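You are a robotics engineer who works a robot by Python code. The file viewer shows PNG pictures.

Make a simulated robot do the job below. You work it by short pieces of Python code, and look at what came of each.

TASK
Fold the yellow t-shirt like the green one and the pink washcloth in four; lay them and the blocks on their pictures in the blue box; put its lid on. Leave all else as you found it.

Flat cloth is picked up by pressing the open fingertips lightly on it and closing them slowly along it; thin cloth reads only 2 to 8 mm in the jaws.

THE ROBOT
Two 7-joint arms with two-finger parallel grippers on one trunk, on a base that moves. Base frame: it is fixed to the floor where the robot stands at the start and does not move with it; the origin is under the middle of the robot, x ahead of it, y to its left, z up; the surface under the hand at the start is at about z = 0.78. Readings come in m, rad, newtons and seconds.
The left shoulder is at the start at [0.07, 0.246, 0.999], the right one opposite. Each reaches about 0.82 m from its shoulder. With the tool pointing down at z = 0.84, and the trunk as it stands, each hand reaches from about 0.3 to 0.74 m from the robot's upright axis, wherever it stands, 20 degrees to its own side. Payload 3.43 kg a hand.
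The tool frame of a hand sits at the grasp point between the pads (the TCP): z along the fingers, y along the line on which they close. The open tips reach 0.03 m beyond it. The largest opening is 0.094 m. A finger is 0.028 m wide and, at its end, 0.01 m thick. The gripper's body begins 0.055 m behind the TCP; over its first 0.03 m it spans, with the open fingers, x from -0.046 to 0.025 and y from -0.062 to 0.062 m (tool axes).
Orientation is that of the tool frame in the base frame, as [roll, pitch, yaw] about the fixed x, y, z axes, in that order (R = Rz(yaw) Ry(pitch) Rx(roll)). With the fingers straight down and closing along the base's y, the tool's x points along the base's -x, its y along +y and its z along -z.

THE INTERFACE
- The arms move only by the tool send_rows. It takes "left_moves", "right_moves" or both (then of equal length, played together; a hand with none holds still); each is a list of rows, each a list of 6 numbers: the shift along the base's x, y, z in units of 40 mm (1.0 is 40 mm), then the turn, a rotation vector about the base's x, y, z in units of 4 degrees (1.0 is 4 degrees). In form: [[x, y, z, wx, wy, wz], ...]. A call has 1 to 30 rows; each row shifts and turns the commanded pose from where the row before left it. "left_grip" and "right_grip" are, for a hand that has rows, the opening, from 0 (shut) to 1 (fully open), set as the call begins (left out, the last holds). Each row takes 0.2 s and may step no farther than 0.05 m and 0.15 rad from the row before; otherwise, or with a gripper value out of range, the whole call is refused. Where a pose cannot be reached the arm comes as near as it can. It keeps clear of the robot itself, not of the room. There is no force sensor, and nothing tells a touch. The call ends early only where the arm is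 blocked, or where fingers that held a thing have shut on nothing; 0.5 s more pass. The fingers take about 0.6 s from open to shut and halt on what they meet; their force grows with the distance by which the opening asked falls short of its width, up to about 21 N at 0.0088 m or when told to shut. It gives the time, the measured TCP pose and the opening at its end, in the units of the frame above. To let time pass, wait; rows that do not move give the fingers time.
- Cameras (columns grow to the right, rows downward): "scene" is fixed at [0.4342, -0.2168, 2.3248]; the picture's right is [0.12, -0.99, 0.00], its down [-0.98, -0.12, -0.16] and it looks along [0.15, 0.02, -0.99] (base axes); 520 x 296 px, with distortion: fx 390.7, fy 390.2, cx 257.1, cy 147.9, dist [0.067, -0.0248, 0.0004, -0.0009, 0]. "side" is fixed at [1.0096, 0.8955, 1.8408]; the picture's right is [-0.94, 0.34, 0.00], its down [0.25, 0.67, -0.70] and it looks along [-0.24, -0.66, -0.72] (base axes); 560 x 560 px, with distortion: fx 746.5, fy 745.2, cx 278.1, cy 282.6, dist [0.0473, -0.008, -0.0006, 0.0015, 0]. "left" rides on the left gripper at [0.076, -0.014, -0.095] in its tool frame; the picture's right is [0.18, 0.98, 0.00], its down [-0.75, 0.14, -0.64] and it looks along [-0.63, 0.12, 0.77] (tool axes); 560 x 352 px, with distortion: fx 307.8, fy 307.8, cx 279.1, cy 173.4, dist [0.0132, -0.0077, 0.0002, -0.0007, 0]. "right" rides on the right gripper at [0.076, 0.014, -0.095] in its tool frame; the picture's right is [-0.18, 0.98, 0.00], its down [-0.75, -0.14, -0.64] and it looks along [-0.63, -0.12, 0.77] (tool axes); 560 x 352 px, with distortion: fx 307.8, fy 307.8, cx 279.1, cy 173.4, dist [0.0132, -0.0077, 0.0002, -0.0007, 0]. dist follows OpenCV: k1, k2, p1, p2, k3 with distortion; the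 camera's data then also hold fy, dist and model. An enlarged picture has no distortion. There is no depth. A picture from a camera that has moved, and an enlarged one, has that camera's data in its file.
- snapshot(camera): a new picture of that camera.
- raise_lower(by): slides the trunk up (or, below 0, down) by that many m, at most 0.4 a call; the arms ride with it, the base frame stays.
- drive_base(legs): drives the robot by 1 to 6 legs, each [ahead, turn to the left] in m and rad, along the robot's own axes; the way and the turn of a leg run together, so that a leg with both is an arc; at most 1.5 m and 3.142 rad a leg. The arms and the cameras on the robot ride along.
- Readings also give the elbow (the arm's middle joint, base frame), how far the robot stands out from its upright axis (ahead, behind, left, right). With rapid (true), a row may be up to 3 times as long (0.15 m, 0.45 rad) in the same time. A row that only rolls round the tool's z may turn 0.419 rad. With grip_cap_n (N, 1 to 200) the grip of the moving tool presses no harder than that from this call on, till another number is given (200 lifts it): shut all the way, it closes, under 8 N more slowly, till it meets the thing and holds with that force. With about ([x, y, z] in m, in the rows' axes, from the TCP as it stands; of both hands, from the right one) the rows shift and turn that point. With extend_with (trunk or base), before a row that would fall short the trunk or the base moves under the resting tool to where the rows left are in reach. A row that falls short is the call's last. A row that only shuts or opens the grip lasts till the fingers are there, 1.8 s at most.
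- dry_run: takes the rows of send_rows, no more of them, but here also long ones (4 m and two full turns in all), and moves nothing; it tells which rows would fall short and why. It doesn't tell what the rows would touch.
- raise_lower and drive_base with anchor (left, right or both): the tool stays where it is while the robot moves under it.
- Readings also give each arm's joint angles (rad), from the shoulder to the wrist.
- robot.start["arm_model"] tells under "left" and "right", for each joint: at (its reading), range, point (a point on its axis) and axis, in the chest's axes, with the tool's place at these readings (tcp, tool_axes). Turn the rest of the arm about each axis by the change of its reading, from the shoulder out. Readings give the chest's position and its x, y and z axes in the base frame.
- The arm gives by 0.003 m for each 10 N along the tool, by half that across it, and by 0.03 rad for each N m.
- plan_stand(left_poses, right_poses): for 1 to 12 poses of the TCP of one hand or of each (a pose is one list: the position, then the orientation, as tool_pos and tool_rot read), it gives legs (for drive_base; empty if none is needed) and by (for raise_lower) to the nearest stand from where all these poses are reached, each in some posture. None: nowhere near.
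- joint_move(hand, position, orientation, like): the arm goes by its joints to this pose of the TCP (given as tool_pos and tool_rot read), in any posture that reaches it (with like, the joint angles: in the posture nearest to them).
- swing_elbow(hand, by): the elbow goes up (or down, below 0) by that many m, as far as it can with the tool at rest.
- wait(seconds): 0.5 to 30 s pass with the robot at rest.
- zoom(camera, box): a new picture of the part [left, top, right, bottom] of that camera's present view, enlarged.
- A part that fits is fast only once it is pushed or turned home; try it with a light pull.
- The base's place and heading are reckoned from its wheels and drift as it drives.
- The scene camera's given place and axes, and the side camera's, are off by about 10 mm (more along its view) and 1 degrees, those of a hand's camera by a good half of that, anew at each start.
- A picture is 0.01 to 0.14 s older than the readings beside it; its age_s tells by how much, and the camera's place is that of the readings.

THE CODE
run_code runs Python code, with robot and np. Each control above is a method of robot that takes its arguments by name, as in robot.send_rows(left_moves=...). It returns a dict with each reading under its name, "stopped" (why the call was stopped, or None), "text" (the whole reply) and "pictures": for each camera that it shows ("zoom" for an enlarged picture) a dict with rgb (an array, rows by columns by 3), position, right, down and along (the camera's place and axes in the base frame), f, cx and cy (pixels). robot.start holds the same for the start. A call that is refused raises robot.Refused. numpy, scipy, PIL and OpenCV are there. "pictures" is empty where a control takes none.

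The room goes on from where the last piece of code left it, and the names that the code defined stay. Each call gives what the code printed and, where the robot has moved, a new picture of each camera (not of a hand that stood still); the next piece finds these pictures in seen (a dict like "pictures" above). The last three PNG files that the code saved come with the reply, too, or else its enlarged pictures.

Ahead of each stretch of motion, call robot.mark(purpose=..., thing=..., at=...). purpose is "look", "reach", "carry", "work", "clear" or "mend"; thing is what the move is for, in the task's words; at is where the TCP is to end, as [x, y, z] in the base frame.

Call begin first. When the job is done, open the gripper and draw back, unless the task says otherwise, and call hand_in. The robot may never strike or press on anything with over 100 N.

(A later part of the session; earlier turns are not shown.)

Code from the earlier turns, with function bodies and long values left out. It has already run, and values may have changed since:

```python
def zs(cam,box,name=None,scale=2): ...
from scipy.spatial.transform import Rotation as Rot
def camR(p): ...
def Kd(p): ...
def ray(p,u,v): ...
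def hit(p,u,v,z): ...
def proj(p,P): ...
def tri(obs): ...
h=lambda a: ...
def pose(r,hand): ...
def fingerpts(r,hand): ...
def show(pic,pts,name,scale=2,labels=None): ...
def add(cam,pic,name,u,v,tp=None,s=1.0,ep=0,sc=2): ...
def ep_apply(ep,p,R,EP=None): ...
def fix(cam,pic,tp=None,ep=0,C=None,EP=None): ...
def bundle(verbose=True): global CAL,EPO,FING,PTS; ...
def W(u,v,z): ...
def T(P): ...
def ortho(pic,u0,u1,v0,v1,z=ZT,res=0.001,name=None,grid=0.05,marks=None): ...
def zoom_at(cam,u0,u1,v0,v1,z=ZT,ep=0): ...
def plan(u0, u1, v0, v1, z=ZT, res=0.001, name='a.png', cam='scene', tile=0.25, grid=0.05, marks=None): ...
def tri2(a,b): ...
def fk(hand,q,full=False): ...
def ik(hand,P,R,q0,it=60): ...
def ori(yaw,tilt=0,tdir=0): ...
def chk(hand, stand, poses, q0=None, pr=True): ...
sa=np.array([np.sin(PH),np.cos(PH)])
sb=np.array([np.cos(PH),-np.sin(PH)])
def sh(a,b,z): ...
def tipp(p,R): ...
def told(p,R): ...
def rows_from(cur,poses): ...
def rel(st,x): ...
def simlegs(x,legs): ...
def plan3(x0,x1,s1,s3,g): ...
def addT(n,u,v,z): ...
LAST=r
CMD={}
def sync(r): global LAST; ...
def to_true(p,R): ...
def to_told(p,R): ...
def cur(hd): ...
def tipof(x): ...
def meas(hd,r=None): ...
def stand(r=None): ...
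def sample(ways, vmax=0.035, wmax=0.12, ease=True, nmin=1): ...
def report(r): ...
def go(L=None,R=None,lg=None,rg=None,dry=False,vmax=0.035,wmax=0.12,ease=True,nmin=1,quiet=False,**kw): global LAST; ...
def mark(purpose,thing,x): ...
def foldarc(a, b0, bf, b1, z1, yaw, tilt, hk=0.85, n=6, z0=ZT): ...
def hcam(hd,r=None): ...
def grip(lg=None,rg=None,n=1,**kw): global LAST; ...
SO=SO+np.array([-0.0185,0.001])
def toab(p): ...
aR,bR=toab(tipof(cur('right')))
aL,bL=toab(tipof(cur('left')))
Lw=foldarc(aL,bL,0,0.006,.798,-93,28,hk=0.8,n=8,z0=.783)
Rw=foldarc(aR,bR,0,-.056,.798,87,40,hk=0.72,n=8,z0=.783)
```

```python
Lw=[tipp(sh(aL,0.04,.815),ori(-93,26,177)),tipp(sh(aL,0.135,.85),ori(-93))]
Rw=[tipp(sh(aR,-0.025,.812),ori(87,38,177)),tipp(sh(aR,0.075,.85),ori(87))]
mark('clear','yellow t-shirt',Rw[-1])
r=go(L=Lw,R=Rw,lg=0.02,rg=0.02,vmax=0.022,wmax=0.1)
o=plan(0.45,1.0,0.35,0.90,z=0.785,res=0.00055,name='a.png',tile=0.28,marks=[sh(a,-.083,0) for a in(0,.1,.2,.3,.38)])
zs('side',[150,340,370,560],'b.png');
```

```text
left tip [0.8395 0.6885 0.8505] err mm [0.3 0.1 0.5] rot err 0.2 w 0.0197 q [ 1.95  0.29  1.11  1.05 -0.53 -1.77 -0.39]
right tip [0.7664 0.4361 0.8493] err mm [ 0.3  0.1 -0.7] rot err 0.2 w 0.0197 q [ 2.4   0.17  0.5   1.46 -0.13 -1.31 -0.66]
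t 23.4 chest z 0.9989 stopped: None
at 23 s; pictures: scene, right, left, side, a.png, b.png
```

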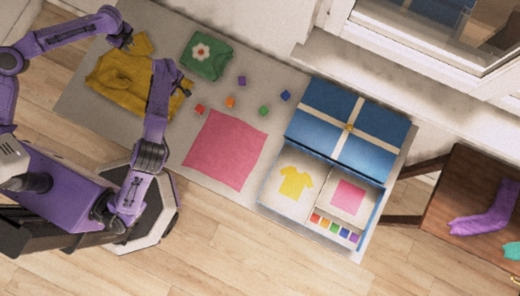

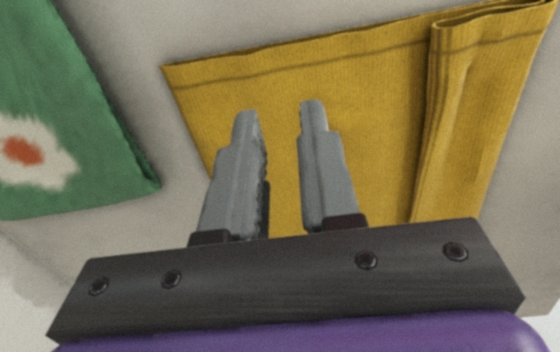

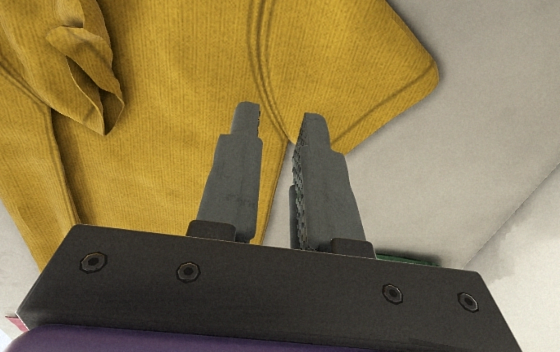

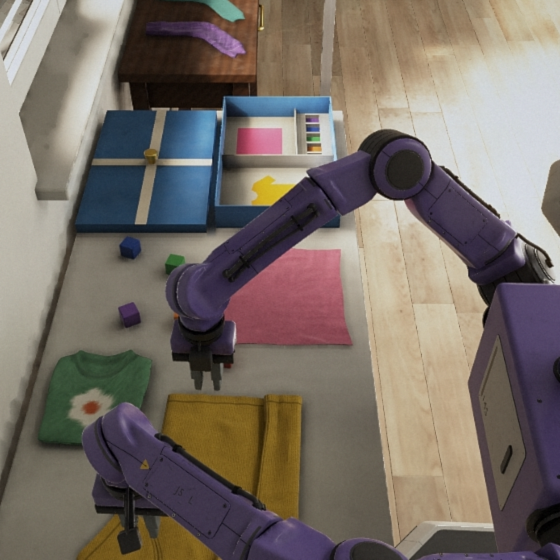

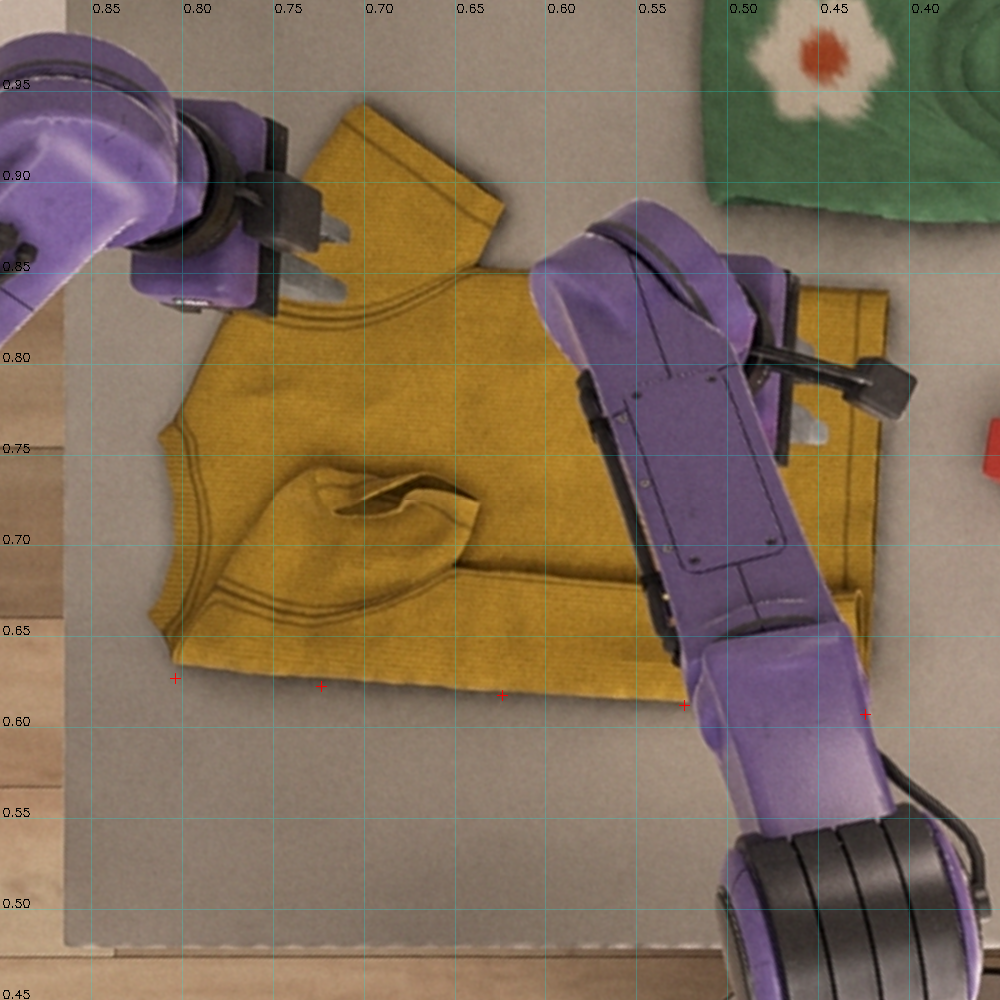

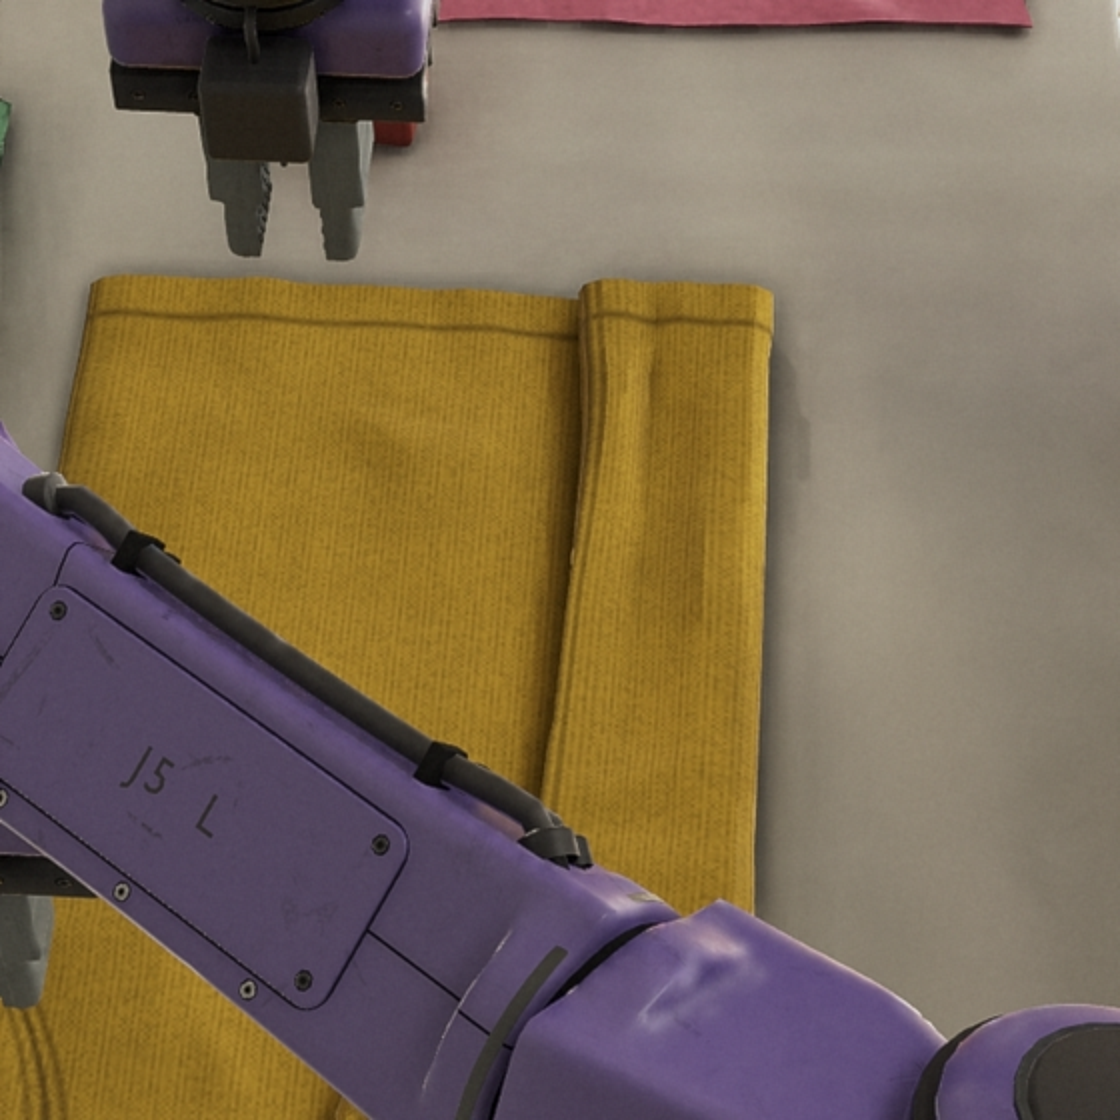

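```python
def dry_at(st,L=None,R=None,viaL=None,viaR=None):
    # test true table-frame poses as if the base stood at st
    s0=stand(); A=Rot.from_euler('z',s0[2]-st[2],degrees=True).as_matrix()
    f=lambda x:(A@(x[0]-np.array([st[0],st[1],0]))+np.array([s0[0],s0[1],s0[3]-st[3]]),A@x[1])
    a={}
    if L is not None: a['left_moves']=rows_from(CMD['left'],[to_told(*f(x)) for x in L])
    if R is not None: a['right_moves']=rows_from(CMD['right'],[to_told(*f(x)) for x in R])
    print(np.round(st,3),robot.dry_run(**a)['text'])
def ori2(yaw,splay,sdir,tilt,tdir):
    ax=lambda d:np.array([np.sin(np.radians(d)),-np.cos(np.radians(d)),0])
    return Rot.from_rotvec(ax(tdir)*np.radians(tilt)).as_matrix()@ori(yaw,splay,sdir)
def halfarc(b,a0,a1,yaw,splay,tilt,n=6,hk=0.75,z0=.785,z1=.81):
    out=[];rr=(a1-a0)/2
    for k in range(0,n+1):
        th=np.pi*k/n;f=k/n
        out.append(tipp(sh((a0+a1)/2-rr*np.cos(th),b+0.018,z0+(z1-z0)*f+hk*rr*np.sin(th)),ori2(yaw,splay,(177 if b>0 else -3),tilt*f,-93)))
    return out
Lf=[tipp(sh(.276,.2,.783),ori(-93))]+foldarc(.276,.2,0,.016,.80,-93,28); Rf=[tipp(sh(.02,.135,.783),ori(87))]+foldarc(.02,.135,0,.076,.80,87,40)
for du in(0,0.05,0.08): dry_at((0.213+du,0.59,-2,0.9987),Lf,Rf)
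for sp in (0,10,15):
  for st,yl,yr,bl in [((0.293,0.589,-2,.9987),-183,-3,.06),((0.293,0.589,-2,.9987),-3,-3,.06),((0.293,0.589,25,.9987),-3,177,-.06),((0.293,0.589,12,.9987),-3,177,-.06)]:
    L=halfarc(bl,.015,.35,yl,sp,30); R=halfarc(-bl,.015,.35,yr,sp,30)
    up=lambda x,d:(x[0]+np.array(d),x[1])
    L=[(cur('left')[0],ori(-93+(yl+93)/2)),up(L[0],[0,0.1,.05])]+L; R=[(cur('right')[0],ori(87+(yr-87)/2)),up(R[0],[0,-0.05,.05])]+R
    print(sp,yl,yr,bl,end=' '); dry_at(st,L,R)
```

```text
[ 0.213  0.59  -2.     0.999] every row is in reach
[ 0.263  0.59  -2.     0.999] every row is in reach
[ 0.293  0.59  -2.     0.999] every row is in reach
0 -183 -3 0.06 [ 0.293  0.589 -2.     0.999] right hand would fall short: row 8, 9 (row 8: the arm would meet the robot's body; short by 0.056 m and 0.07 rad; no clear posture reaches the last pose from here; it does with the tool turned by [0.489, -0.192, 0.0] rad about the base axes; with extend_with the robot looks for a place from which the rows are in reach)
0 -3 -3 0.06 [ 0.293  0.589 -2.     0.999] right hand would fall short: row 8, 9 (row 8: the arm would meet the robot's body; short by 0.056 m and 0.07 rad; no clear posture reaches the last pose from here; it does with the tool turned by [0.489, -0.192, 0.0] rad about the base axes; with extend_with the robot looks for a place from which the rows are in reach)
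0 -3 177 -0.06 [ 0.293  0.589 25.     0.999] left hand would fall short: row 3, 4 (row 3: joint 2 at its end (1 is at the shoulder); short by 0.075 m and 0.0 rad; another posture of the arm reaches the last pose; with extend_with the robot looks for a place from which the rows are in reach)
0 -3 177 -0.06 [ 0.293  0.589 12.     0.999] right hand would fall short: row 9 (row 9: the arm would meet the robot's body; short by 0.054 m and 0.07 rad; no clear posture reaches the last pose from here; it does with the base 0.1 m ahead and 0.0 to the left; it does with the tool turned by [0.419, -0.297, 0.0] rad about the base axes; with extend_with the robot looks for a place from which the rows are in reach)
10 -183 -3 0.06 [ 0.293  0.589 -2.     0.999] right hand would fall short: row 8, 9 (row 8: the arm would meet the robot's body; short by 0.048 m and 0.07 rad; no clear posture reaches the last pose from here; it does with the tool turned by [0.489, -0.14, 0.087] rad about the base axes; with extend_with the robot looks for a place from which the rows are in reach)
10 -3 -3 0.06 [ 0.293  0.589 -2.     0.999] right hand would fall short: row 8, 9 (row 8: the arm would meet the robot's body; short by 0.048 m and 0.07 rad; no clear posture reaches the last pose from here; it does with the tool turned by [0.489, -0.14, 0.087] rad about the base axes; with extend_with the robot looks for a place from which the rows are in reach)
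10 -3 177 -0.06 [ 0.293  0.589 25.     0.999] left hand would fall short: row 3, 4 (row 3: joint 2 at its end (1 is at the shoulder); short by 0.062 m and 0.0 rad; another posture of the arm reaches the last pose; with extend_with the robot looks for a place from which the rows are in reach)
10 -3 177 -0.06 [ 0.293  0.589 12.     0.999] right hand would fall short: row 8, 9 (row 8: the arm would meet the robot's body; short by 0.019 m and 0.017 rad; no clear posture reaches the last pose from here; it does with the base 0.2 m ahead and 0.0 to the left; it does with the tool turned by [0.087, -0.506, 0.122] rad about the base axes; with extend_with the robot looks for a place from which the rows are in reach)
15 -183 -3 0.06 [ 0.293  0.589 -2.     0.999] right hand would fall short: row 2, 3, 8, 9 (row 2: joint 1, 4 at its end (1 is at the shoulder); short by 0.005 m and 0.035 rad; no clear posture reaches the last pose from here; it does with the tool turned by [0.489, -0.122, 0.122] rad about the base axes; with extend_with the robot looks for a place from which the rows are in reach)
15 -3 -3 0.06 [ 0.293  0.589 -2.     0.999] right hand would fall short: row 2, 3, 8, 9 (row 2: joint 1, 4 at its end (1 is at the shoulder); short by 0.005 m and 0.035 rad; no clear posture reaches the last pose from here; it does with the tool turned by [0.489, -0.122, 0.122] rad about the base axes; with extend_with the robot looks for a place from which the rows are in reach)
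15 -3 177 -0.06 [ 0.293  0.589 25.     0.999] left hand would fall short: row 3, 4 (row 3: joint 2 at its end (1 is at the shoulder); short by 0.059 m and 0.0 rad; another posture of the arm reaches the last pose; with extend_with the robot looks for a place from which the rows are in reach)
15 -3 177 -0.06 [ 0.293  0.589 12.     0.999] right hand would fall short: row 8, 9 (row 8: joint 2 at its end (1 is at the shoulder); short by 0.029 m and 0.035 rad; no clear posture reaches the last pose from here; it does with the base 0.2 m ahead and 0.0 to the left; it does with the tool turned by [0.07, -0.506, 0.105] rad about the base axes; with extend_with the robot looks for a place from which the rows are in reach)
at 23 s; pictures: scene, side
```

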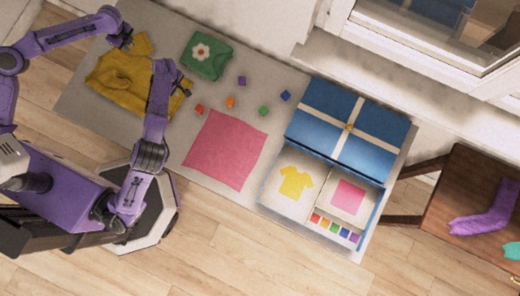

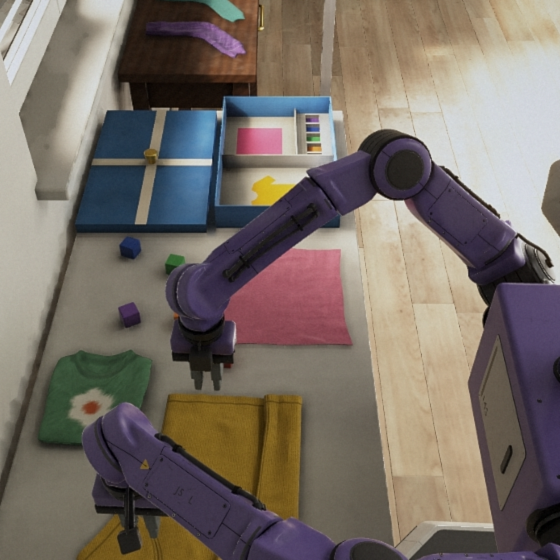

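```python
Lg=tipp(sh(.276,.200,.781),ori(-93)); Rg=tipp(sh(.020,.1345,.781),ori(87))
up=lambda x,dz,du=0,dv=0:(x[0]+np.array([du,dv,dz]),x[1])
mark('reach','yellow t-shirt',Rg)
r=go(L=[up(Lg,.025,-.004),Lg],R=[up(Rg,.025,-.004),Rg],lg=0.041,rg=0.040,vmax=0.018)
zs('right',[170,40,400,230],'a.png'); zs('left',[150,40,400,240],'b.png');
```

```text
left tip [0.9016 0.6858 0.7827] err mm [-2.6  0.7  1.7] rot err 0.2 w 0.0408 q [ 1.62 -0.11  1.09  0.2  -0.49 -1.86 -0.72]
right tip [0.8252 0.4333 0.7832] err mm [-0.2  0.4  2.2] rot err 0.3 w 0.0394 q [ 2.12  0.08  0.49  1.13 -0.14 -1.32 -0.74]
t 25.3 chest z 0.9991 stopped: None
at 25 s; pictures: scene, right, left, side, a.png, b.png
```

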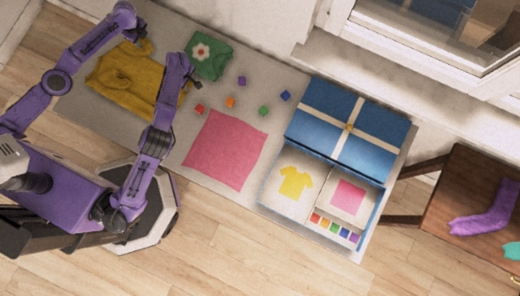

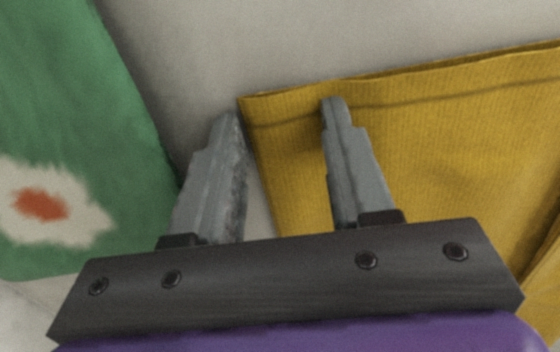

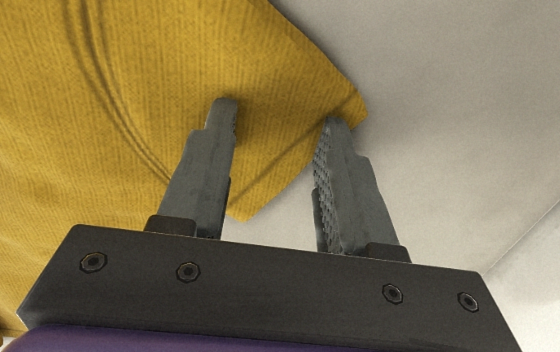

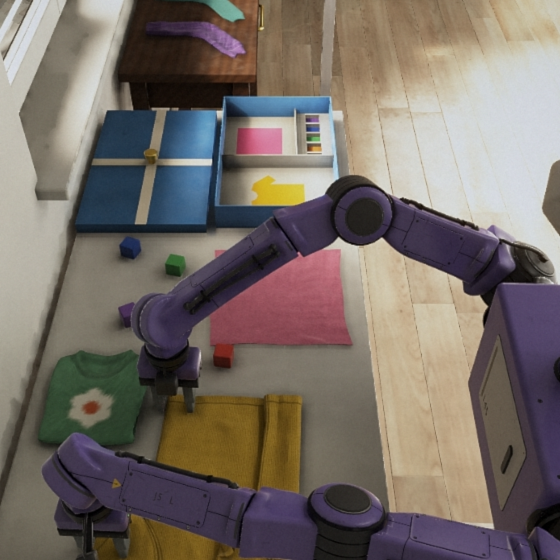

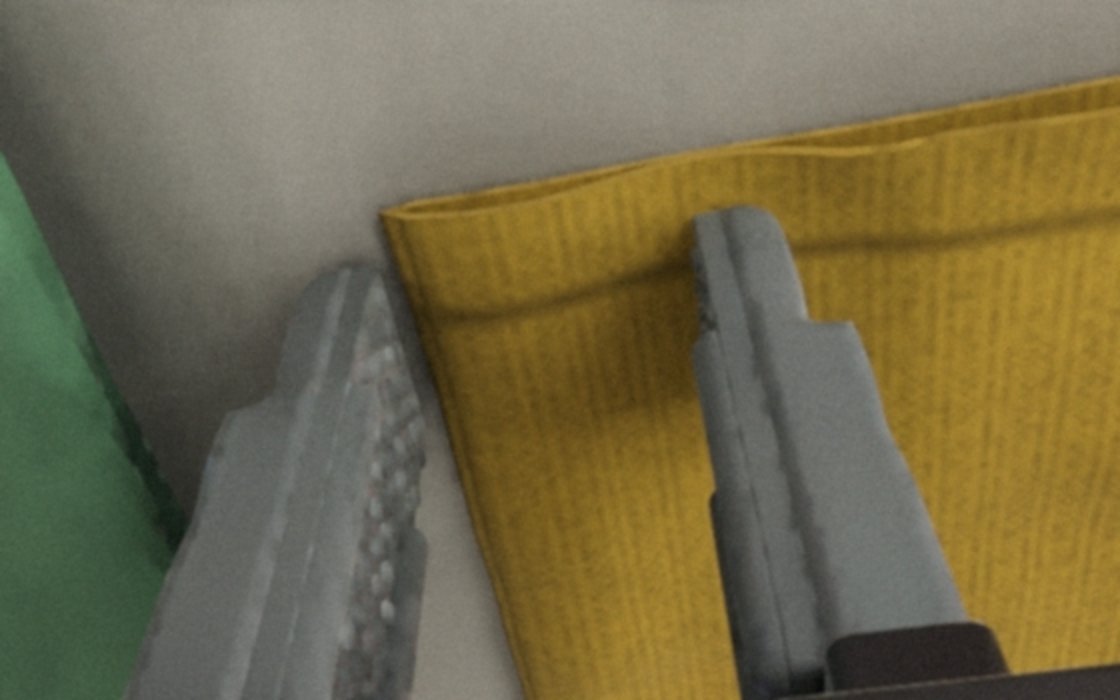

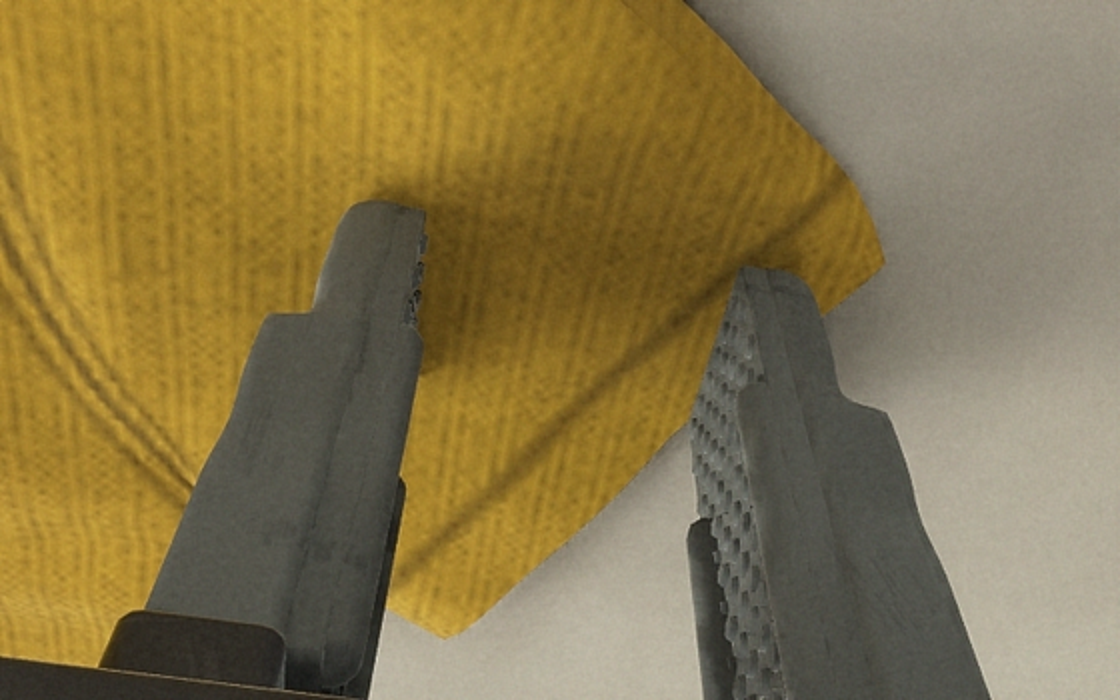

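```python
r=grip(0,0,grip_cap_n=7.5)
o=plan(0.45,1.0,0.35,0.90,z=0.785,res=0.00055,name='a.png',tile=0.28,marks=[sh(a,-.083,0) for a in(0,.1,.2,.3,.38)])
zs('right',[170,40,400,230],'b.png'); zs('left',[150,40,400,240],'c.png');
```

```text
left tip [0.9015 0.6859 0.7826] err mm [-2.7  0.7  1.6] rot err 0.2 w 0.0043 q [ 1.63 -0.11  1.09  0.2  -0.49 -1.86 -0.71]
right tip [0.8256 0.4333 0.7833] err mm [-0.   0.4  2.3] rot err 0.3 w 0.0038 q [ 2.12  0.08  0.48  1.14 -0.14 -1.3  -0.74]
t 28.9 chest z 0.9992 stopped: None
at 29 s; pictures: scene, right, left, side, a.png, b.png, c.png
```

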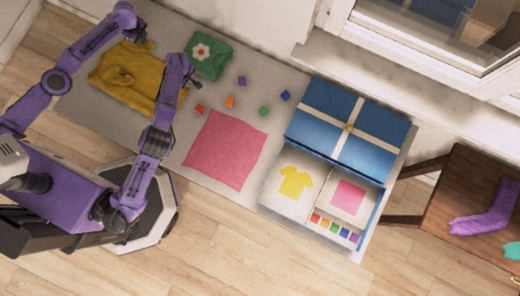

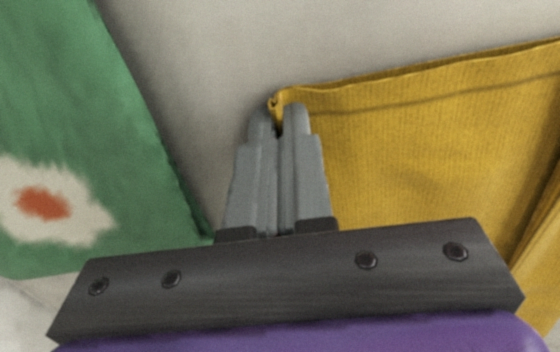

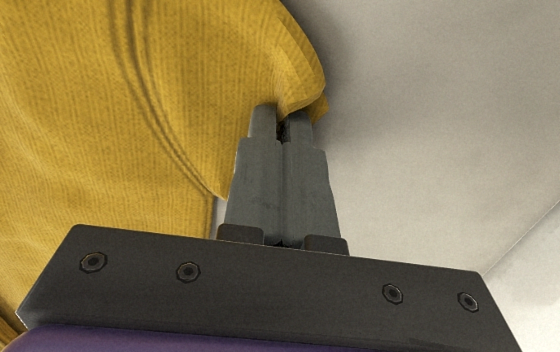

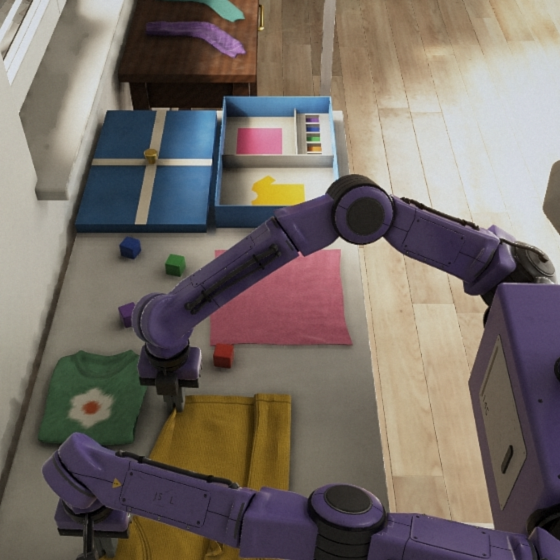

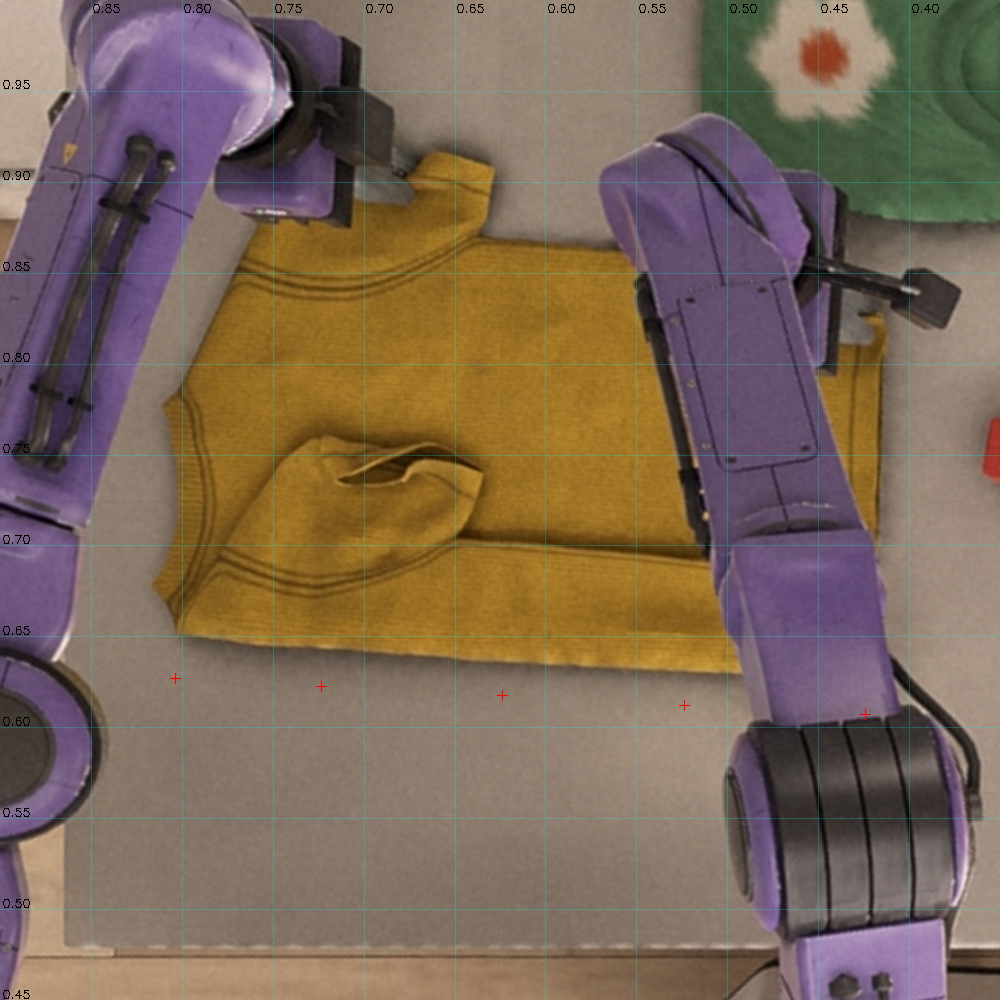

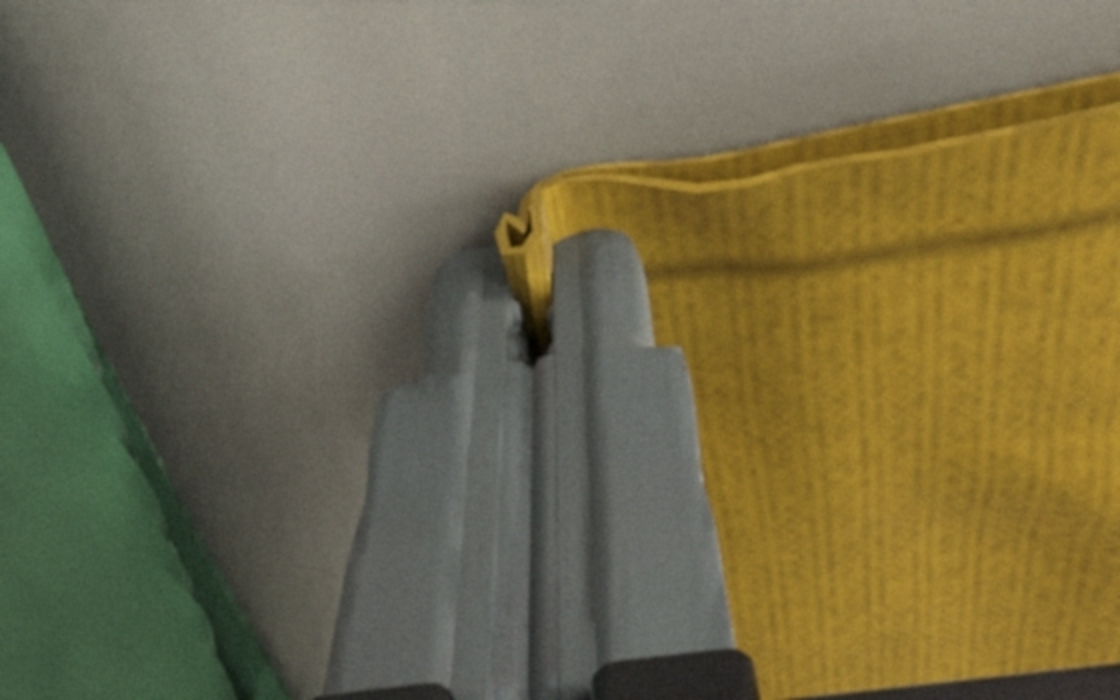

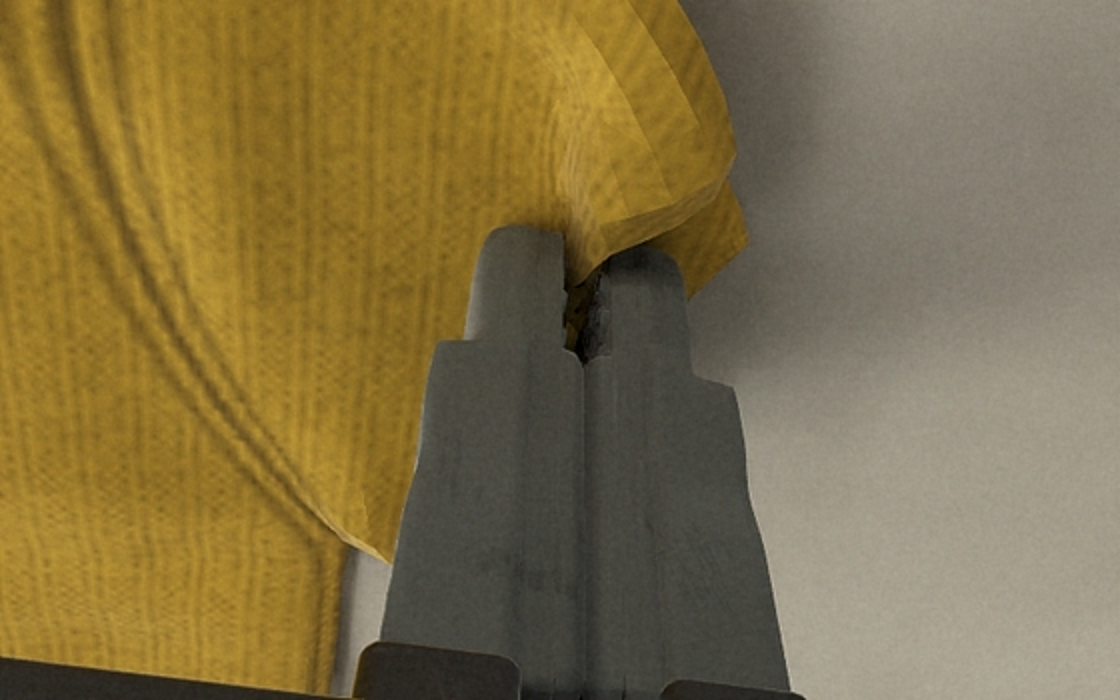

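```python
SO=np.array([0.7067,0.418])
aR,bR=toab(tipof(cur('right'))); aL,bL=toab(tipof(cur('left'))); print(aR,bR,aL,bL)
Lw=foldarc(aL,bL-.002,0,0.007,.808,-93,28,hk=0.78,n=8,z0=.783); Rw=foldarc(aR-.001,bR,0,.061,.798,87,40,hk=0.72,n=8,z0=.783)
mark('work','yellow t-shirt',Rw[-1])
r=go(L=Lw,R=Rw,vmax=0.022,grip_cap_n=200)
o=plan(0.45,1.0,0.35,0.90,z=0.786,res=0.00055,name='a.png',tile=0.28,marks=[sh(a,.083,0) for a in(0,.1,.2,.3,.38)])
zs('side',[120,340,340,560],'b.png');
```

```text
0.020948450969251114 0.11792922932513653 0.2769484509692512 0.18342922932513642
left tip [0.7274 0.6942 0.8081] err mm [-0.6  0.   0.1] rot err 0.2 w 0.0035 q [ 2.26  0.63  0.88  2.13 -1.43 -1.17  0.22]
right tip [0.7688 0.4348 0.7977] err mm [ 0.3  0.  -0.2] rot err 0.3 w 0.0032 q [ 2.59  0.04  0.36  2.08 -1.86 -0.46  0.64]
t 32.8 chest z 0.999 stopped: None
at 33 s; pictures: scene, right, left, side, a.png, b.png
```

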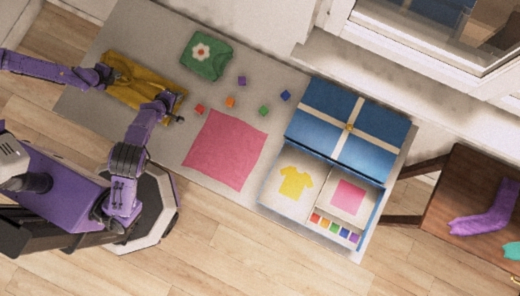

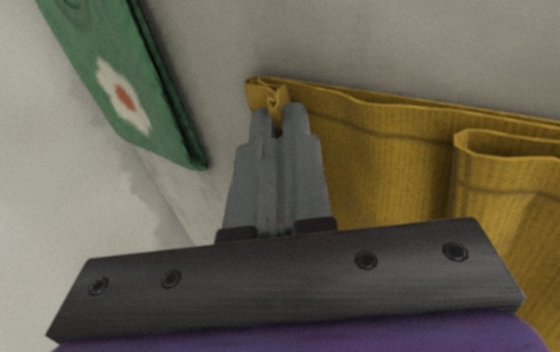

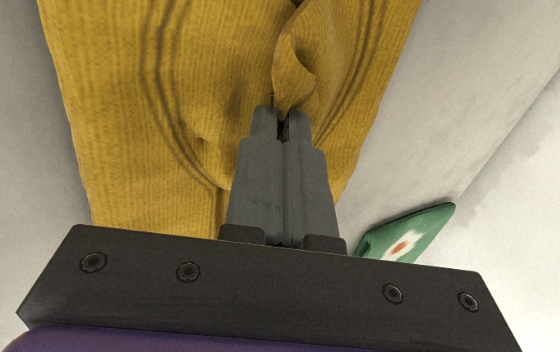

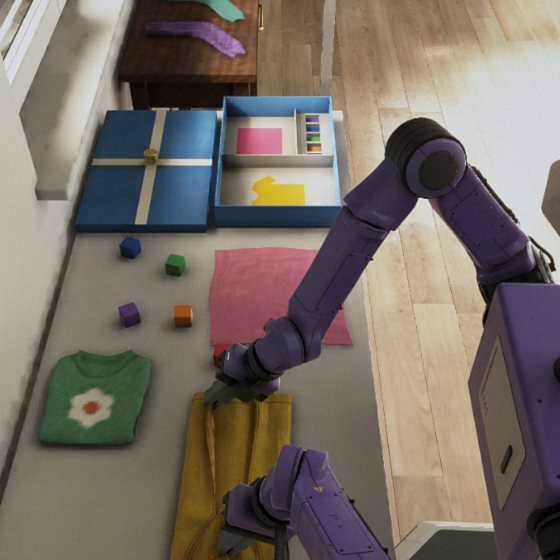

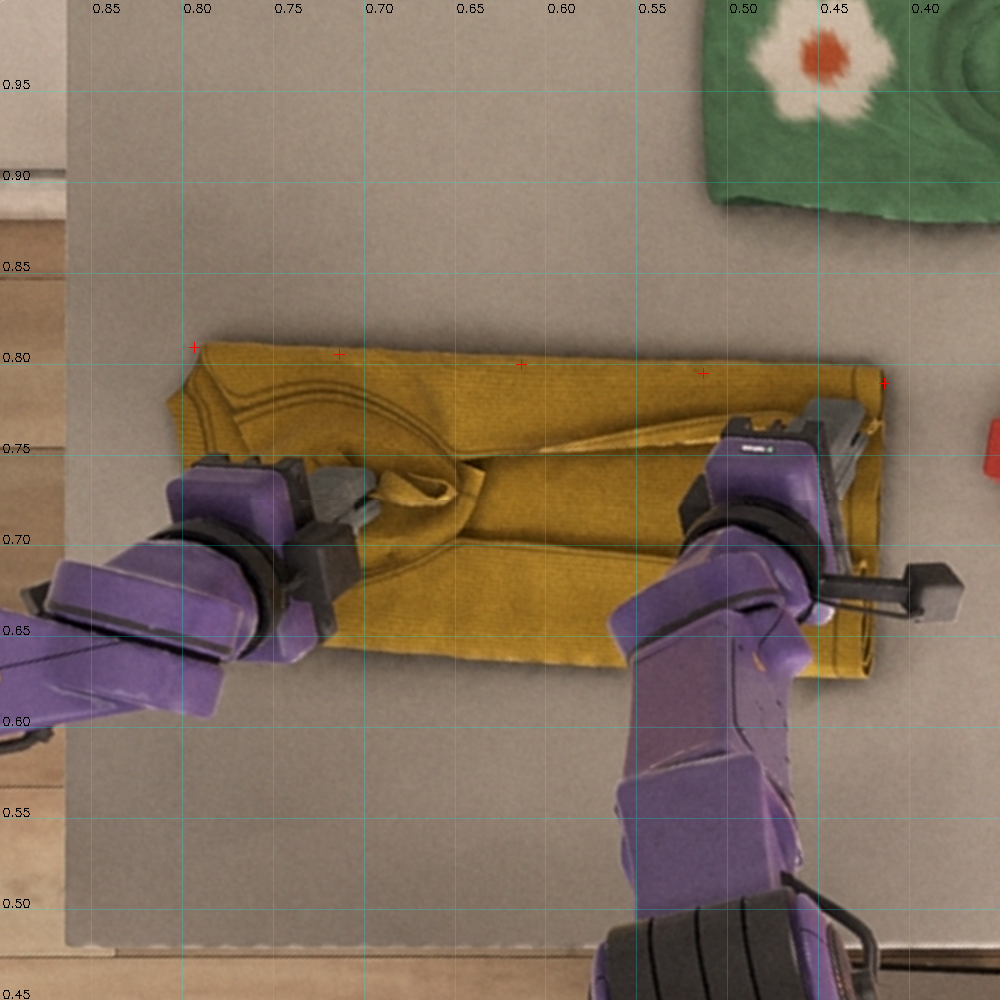

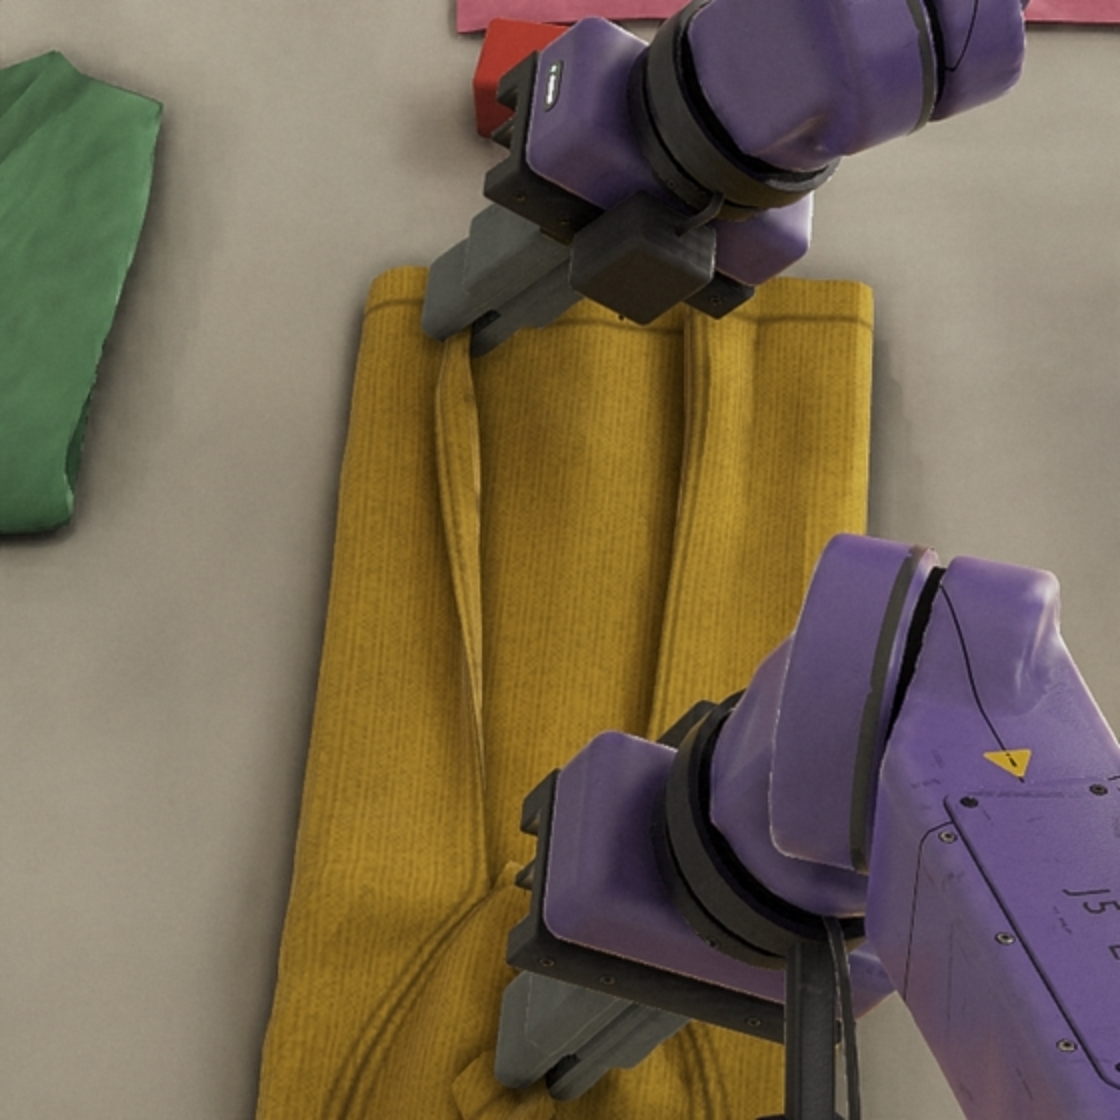

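```python
st=stand()
x=tipp([.65,.58,.85],ori(0)); dry_at(st,[up(x,0,0,.01)],[x])
def halfarc(b,a0,a1,yaw,splay,tilt,n=6,hk=0.75,z0=.785,z1=.81):
    out=[];rr=(a1-a0)/2
    for k in range(0,n+1):
        th=np.pi*k/n;f=k/n
        out.append(tipp(sh((a0+a1)/2-rr*np.cos(th),b+0.002,z0+(z1-z0)*f+hk*rr*np.sin(th)),ori2(yaw,splay,(177 if b>0 else -3),tilt*f,-93)))
    return out
def tryhalf(st,yl,yr,bl,sp,tilt):
    L=halfarc(bl,.015,.35,yl,sp,tilt); R=halfarc(-bl,.015,.35,yr,sp,tilt)
    L=[(cur('left')[0]+[0,0,.05],ori(-93+(yl+93)/2)),up(L[0],.05,0,.1)]+L; R=[(cur('right')[0]+[0,0,.05],ori(87+(yr-87)/2)),up(R[0],.05,0,-.05)]+R
    print(sp,tilt,yl,yr,bl,end=' '); dry_at(st,L,R)
for sp in(0,8):
  for st in [(0.213,0.592,-2,.9987),(0.26,0.59,-2,.9987),(0.26,0.59,6,.9987),(0.30,0.59,5,.9987)]:
    tryhalf(st,-183,-3,.06,sp,0); tryhalf(st,-3,177,-.06,sp,0)
```

```text
[ 0.213  0.592 -2.074  0.999] left hand would fall short: row 1 (row 1: the arm would meet the other arm; short by 0.061 m and 0.785 rad; another posture of the arm reaches the last pose; with extend_with the robot looks for a place from which the rows are in reach)
right hand would fall short: row 1 (row 1: the arm would meet the other arm; short by 0.085 m and 0.75 rad; another posture of the arm reaches the last pose; with extend_with the robot looks for a place from which the rows are in reach)
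0 0 -183 -3 0.06 [ 0.213  0.592 -2.     0.999] left hand would fall short: row 3 (row 3: joint 2 at its end (1 is at the shoulder); short by 0.007 m and 0.0 rad; another posture of the arm reaches the last pose; with extend_with the robot looks for a place from which the rows are in reach)
right hand would fall short: row 9 (row 9: the arm would meet the other arm; short by 0.01 m and 0.0 rad; no clear posture reaches the last pose from here; it does with the base 0.1 m ahead and 0.0 to the left and the trunk moved by 0.15; with extend_with the robot looks for a place from which the rows are in reach)
0 0 -3 177 -0.06 [ 0.213  0.592 -2.     0.999] right hand would fall short: row 7, 8, 9 (row 7: the arm would meet the robot's body; short by 0.007 m and 0.0 rad; no clear posture reaches the last pose from here; it does with the base 0.2 m ahead and 0.0 to the left and the trunk moved by 0.15; with extend_with the robot looks for a place from which the rows are in reach)
0 0 -183 -3 0.06 [ 0.26   0.59  -2.     0.999] every row is in reach
0 0 -3 177 -0.06 [ 0.26   0.59  -2.     0.999] right hand would fall short: row 8, 9 (row 8: the arm would meet the robot's body; short by 0.036 m and 0.0 rad; no clear posture reaches the last pose from here; it does with the base 0.2 m ahead and 0.0 to the left and the trunk moved by 0.15; it does with the tool turned by [0.489, -0.192, 0.0] rad about the base axes; with extend_with the robot looks for a place from which the rows are in reach)
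0 0 -183 -3 0.06 [0.26  0.59  6.    0.999] left hand would fall short: row 3, 4 (row 3: joint 2 at its end (1 is at the shoulder); short by 0.033 m and 0.0 rad; another posture of the arm reaches the last pose; with extend_with the robot looks for a place from which the rows are in reach)
0 0 -3 177 -0.06 [0.26  0.59  6.    0.999] every row is in reach
0 0 -183 -3 0.06 [0.3   0.59  5.    0.999] every row is in reach
0 0 -3 177 -0.06 [0.3   0.59  5.    0.999] every row is in reach
8 0 -183 -3 0.06 [ 0.213  0.592 -2.     0.999] left hand would fall short: row 3, 4, 5 (row 3: joint 2 at its end (1 is at the shoulder); short by 0.044 m and 0.0 rad; another posture of the arm reaches the last pose; with extend_with the robot looks for a place from which the rows are in reach)
8 0 -3 177 -0.06 [ 0.213  0.592 -2.     0.999] right hand would fall short: row 7, 8, 9 (row 7: joint 2 at its end (1 is at the shoulder); short by 0.044 m and 0.0 rad; no clear posture reaches the last pose from here; it does with the base 0.3 m ahead and 0.0 to the left and the trunk moved by 0.15; with extend_with the robot looks for a place from which the rows are in reach)
8 0 -183 -3 0.06 [ 0.26   0.59  -2.     0.999] every row is in reach
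8 0 -3 177 -0.06 [ 0.26   0.59  -2.     0.999] right hand would fall short: row 8, 9 (row 8: joint 2 at its end (1 is at the shoulder); short by 0.049 m and 0.0 rad; no clear posture reaches the last pose from here; it does with the base 0.2 m ahead and 0.0 to the left and the trunk moved by 0.15; with extend_with the robot looks for a place from which the rows are in reach)
8 0 -183 -3 0.06 [0.26  0.59  6.    0.999] left hand would fall short: row 3, 4, 5 (row 3: joint 2 at its end (1 is at the shoulder); short by 0.057 m and 0.0 rad; another posture of the arm reaches the last pose; with extend_with the robot looks for a place from which the rows are in reach)
8 0 -3 177 -0.06 [0.26  0.59  6.    0.999] every row is in reach
8 0 -183 -3 0.06 [0.3   0.59  5.    0.999] left hand would fall short: row 3, 4 (row 3: joint 2 at its end (1 is at the shoulder); short by 0.014 m and 0.0 rad; another posture of the arm reaches the last pose; with extend_with the robot looks for a place from which the rows are in reach)
right hand would fall short: row 2, 3 (row 2: joint 1, 4 at its end (1 is at the shoulder); short by 0.015 m and 0.087 rad; the last pose is in reach with the trunk moved by 0.15 m; with extend_with the robot looks for a place from which the rows are in reach)
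8 0 -3 177 -0.06 [0.3   0.59  5.    0.999] every row is in reach
at 33 s; pictures: scene, side
```

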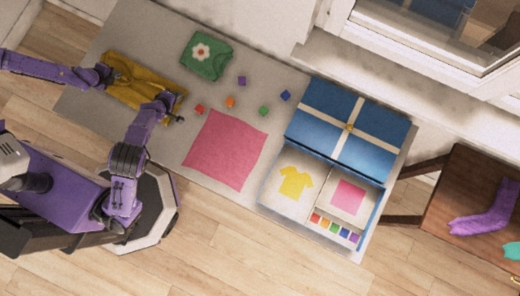

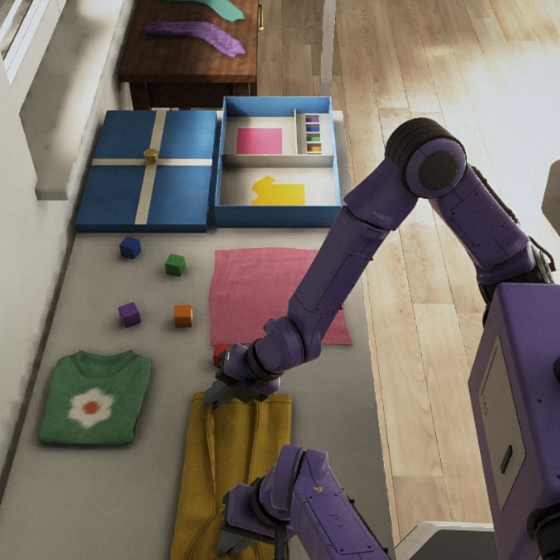

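```python
def tryhalf(st,yl,yr,bl,sp,tilt):
    L=halfarc(bl,.018,.332,yl,sp,tilt); R=halfarc(-bl,.018,.332,yr,sp,tilt)
    L=[(cur('left')[0]+[0,0,.05],ori(-93+(yl+93)/2)),up(L[0],.05,0,.1)]+L+[up(L[-1],0.01,0,.04)]; R=[(cur('right')[0]+[0,0,.05],ori(87+(yr-87)/2)),up(R[0],.05,0,-.02)]+R+[up(R[-1],0.01,0,.04)]
    print(sp,tilt,yl,yr,bl,end=' '); dry_at(st,L,R)
for st in [(0.28,0.595,8,.9987),(0.30,0.598,10,.9987),(0.30,0.598,14,.9987),(0.32,0.60,12,.9987)]:
    for tl in(0,15,25): tryhalf(st,-3,177,-.058,0,tl)
for st in [(0.27,0.59,-2,.9987),(0.29,0.59,-2,.9987),(0.29,0.59,2,.9987)]:
    for tl in(0,15): tryhalf(st,-183,-3,.058,0,tl)
```

```text
0 0 -3 177 -0.058 [0.28  0.595 8.    0.999] every row is in reach
0 15 -3 177 -0.058 [0.28  0.595 8.    0.999] right hand would fall short: row 10 (row 10: joint 2 at its end (1 is at the shoulder); short by 0.019 m and 0.0 rad; no clear posture reaches the last pose from here; it does with the base 0.2 m ahead and 0.0 to the left and the trunk moved by 0.15; it does with the tool turned by [0.454, -0.279, 0.0] rad about the base axes; with extend_with the robot looks for a place from which the rows are in reach)
0 25 -3 177 -0.058 [0.28  0.595 8.    0.999] right hand would fall short: row 9, 10 (row 9: joint 2 at its end (1 is at the shoulder); short by 0.03 m and 0.035 rad; no clear posture reaches the last pose from here; it does with the base 0.2 m ahead and 0.0 to the left and the trunk moved by 0.15; it does with the tool turned by [0.454, -0.279, 0.0] rad about the base axes; with extend_with the robot looks for a place from which the rows are in reach)
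0 0 -3 177 -0.058 [ 0.3    0.598 10.     0.999] every row is in reach
0 15 -3 177 -0.058 [ 0.3    0.598 10.     0.999] every row is in reach
0 25 -3 177 -0.058 [ 0.3    0.598 10.     0.999] right hand would fall short: row 10 (row 10: joint 2 at its end (1 is at the shoulder); short by 0.028 m and 0.0 rad; no clear posture reaches the last pose from here; it does with the base 0.2 m ahead and 0.0 to the left and the trunk moved by 0.15; it does with the tool turned by [0.436, -0.297, 0.0] rad about the base axes; with extend_with the robot looks for a place from which the rows are in reach)
0 0 -3 177 -0.058 [ 0.3    0.598 14.     0.999] left hand would fall short: row 3 (row 3: joint 2 at its end (1 is at the shoulder); short by 0.011 m and 0.0 rad; another posture of the arm reaches the last pose; with extend_with the robot looks for a place from which the rows are in reach)
0 15 -3 177 -0.058 [ 0.3    0.598 14.     0.999] left hand would fall short: row 3 (row 3: joint 2 at its end (1 is at the shoulder); short by 0.011 m and 0.0 rad; another posture of the arm reaches the last pose; with extend_with the robot looks for a place from which the rows are in reach)
0 25 -3 177 -0.058 [ 0.3    0.598 14.     0.999] left hand would fall short: row 3 (row 3: joint 2 at its end (1 is at the shoulder); short by 0.011 m and 0.0 rad; another posture of the arm reaches the last pose; with extend_with the robot looks for a place from which the rows are in reach)
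right hand would fall short: row 10 (row 10: joint 2 at its end (1 is at the shoulder); short by 0.009 m and 0.0 rad; no clear posture reaches the last pose from here; it does with the base 0.2 m ahead and 0.0 to the left and the trunk moved by 0.15; it does with the tool turned by [0.209, -0.157, 0.0] rad about the base axes; with extend_with the robot looks for a place from which the rows are in reach)
0 0 -3 177 -0.058 [ 0.32   0.6   12.     0.999] every row is in reach
0 15 -3 177 -0.058 [ 0.32   0.6   12.     0.999] every row is in reach
0 25 -3 177 -0.058 [ 0.32   0.6   12.     0.999] right hand would fall short: row 10 (row 10: joint 2 at its end (1 is at the shoulder); short by 0.01 m and 0.0 rad; no clear posture reaches the last pose from here; it does with the base 0.2 m ahead and 0.0 to the left and the trunk moved by -0.15; it does with the tool turned by [0.209, -0.157, 0.0] rad about the base axes; with extend_with the robot looks for a place from which the rows are in reach)
0 0 -183 -3 0.058 [ 0.27   0.59  -2.     0.999] every row is in reach
0 15 -183 -3 0.058 [ 0.27   0.59  -2.     0.999] right hand would fall short: row 9, 10 (row 9: the arm would meet the robot's body; short by 0.03 m and 0.017 rad; no clear posture reaches the last pose from here; with extend_with the robot looks for a place from which the rows are in reach)
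0 0 -183 -3 0.058 [ 0.29   0.59  -2.     0.999] every row is in reach
0 15 -183 -3 0.058 [ 0.29   0.59  -2.     0.999] right hand would fall short: row 9, 10 (row 9: the arm would meet the robot's body; short by 0.019 m and 0.017 rad; no clear posture reaches the last pose from here; with extend_with the robot looks for a place from which the rows are in reach)
0 0 -183 -3 0.058 [0.29  0.59  2.    0.999] every row is in reach
0 15 -183 -3 0.058 [0.29  0.59  2.    0.999] right hand would fall short: row 10 (row 10: the arm would meet the robot's body; short by 0.028 m and 0.0 rad; no clear posture reaches the last pose from here; with extend_with the robot looks for a place from which the rows are in reach)
at 33 s; pictures: scene, side
```

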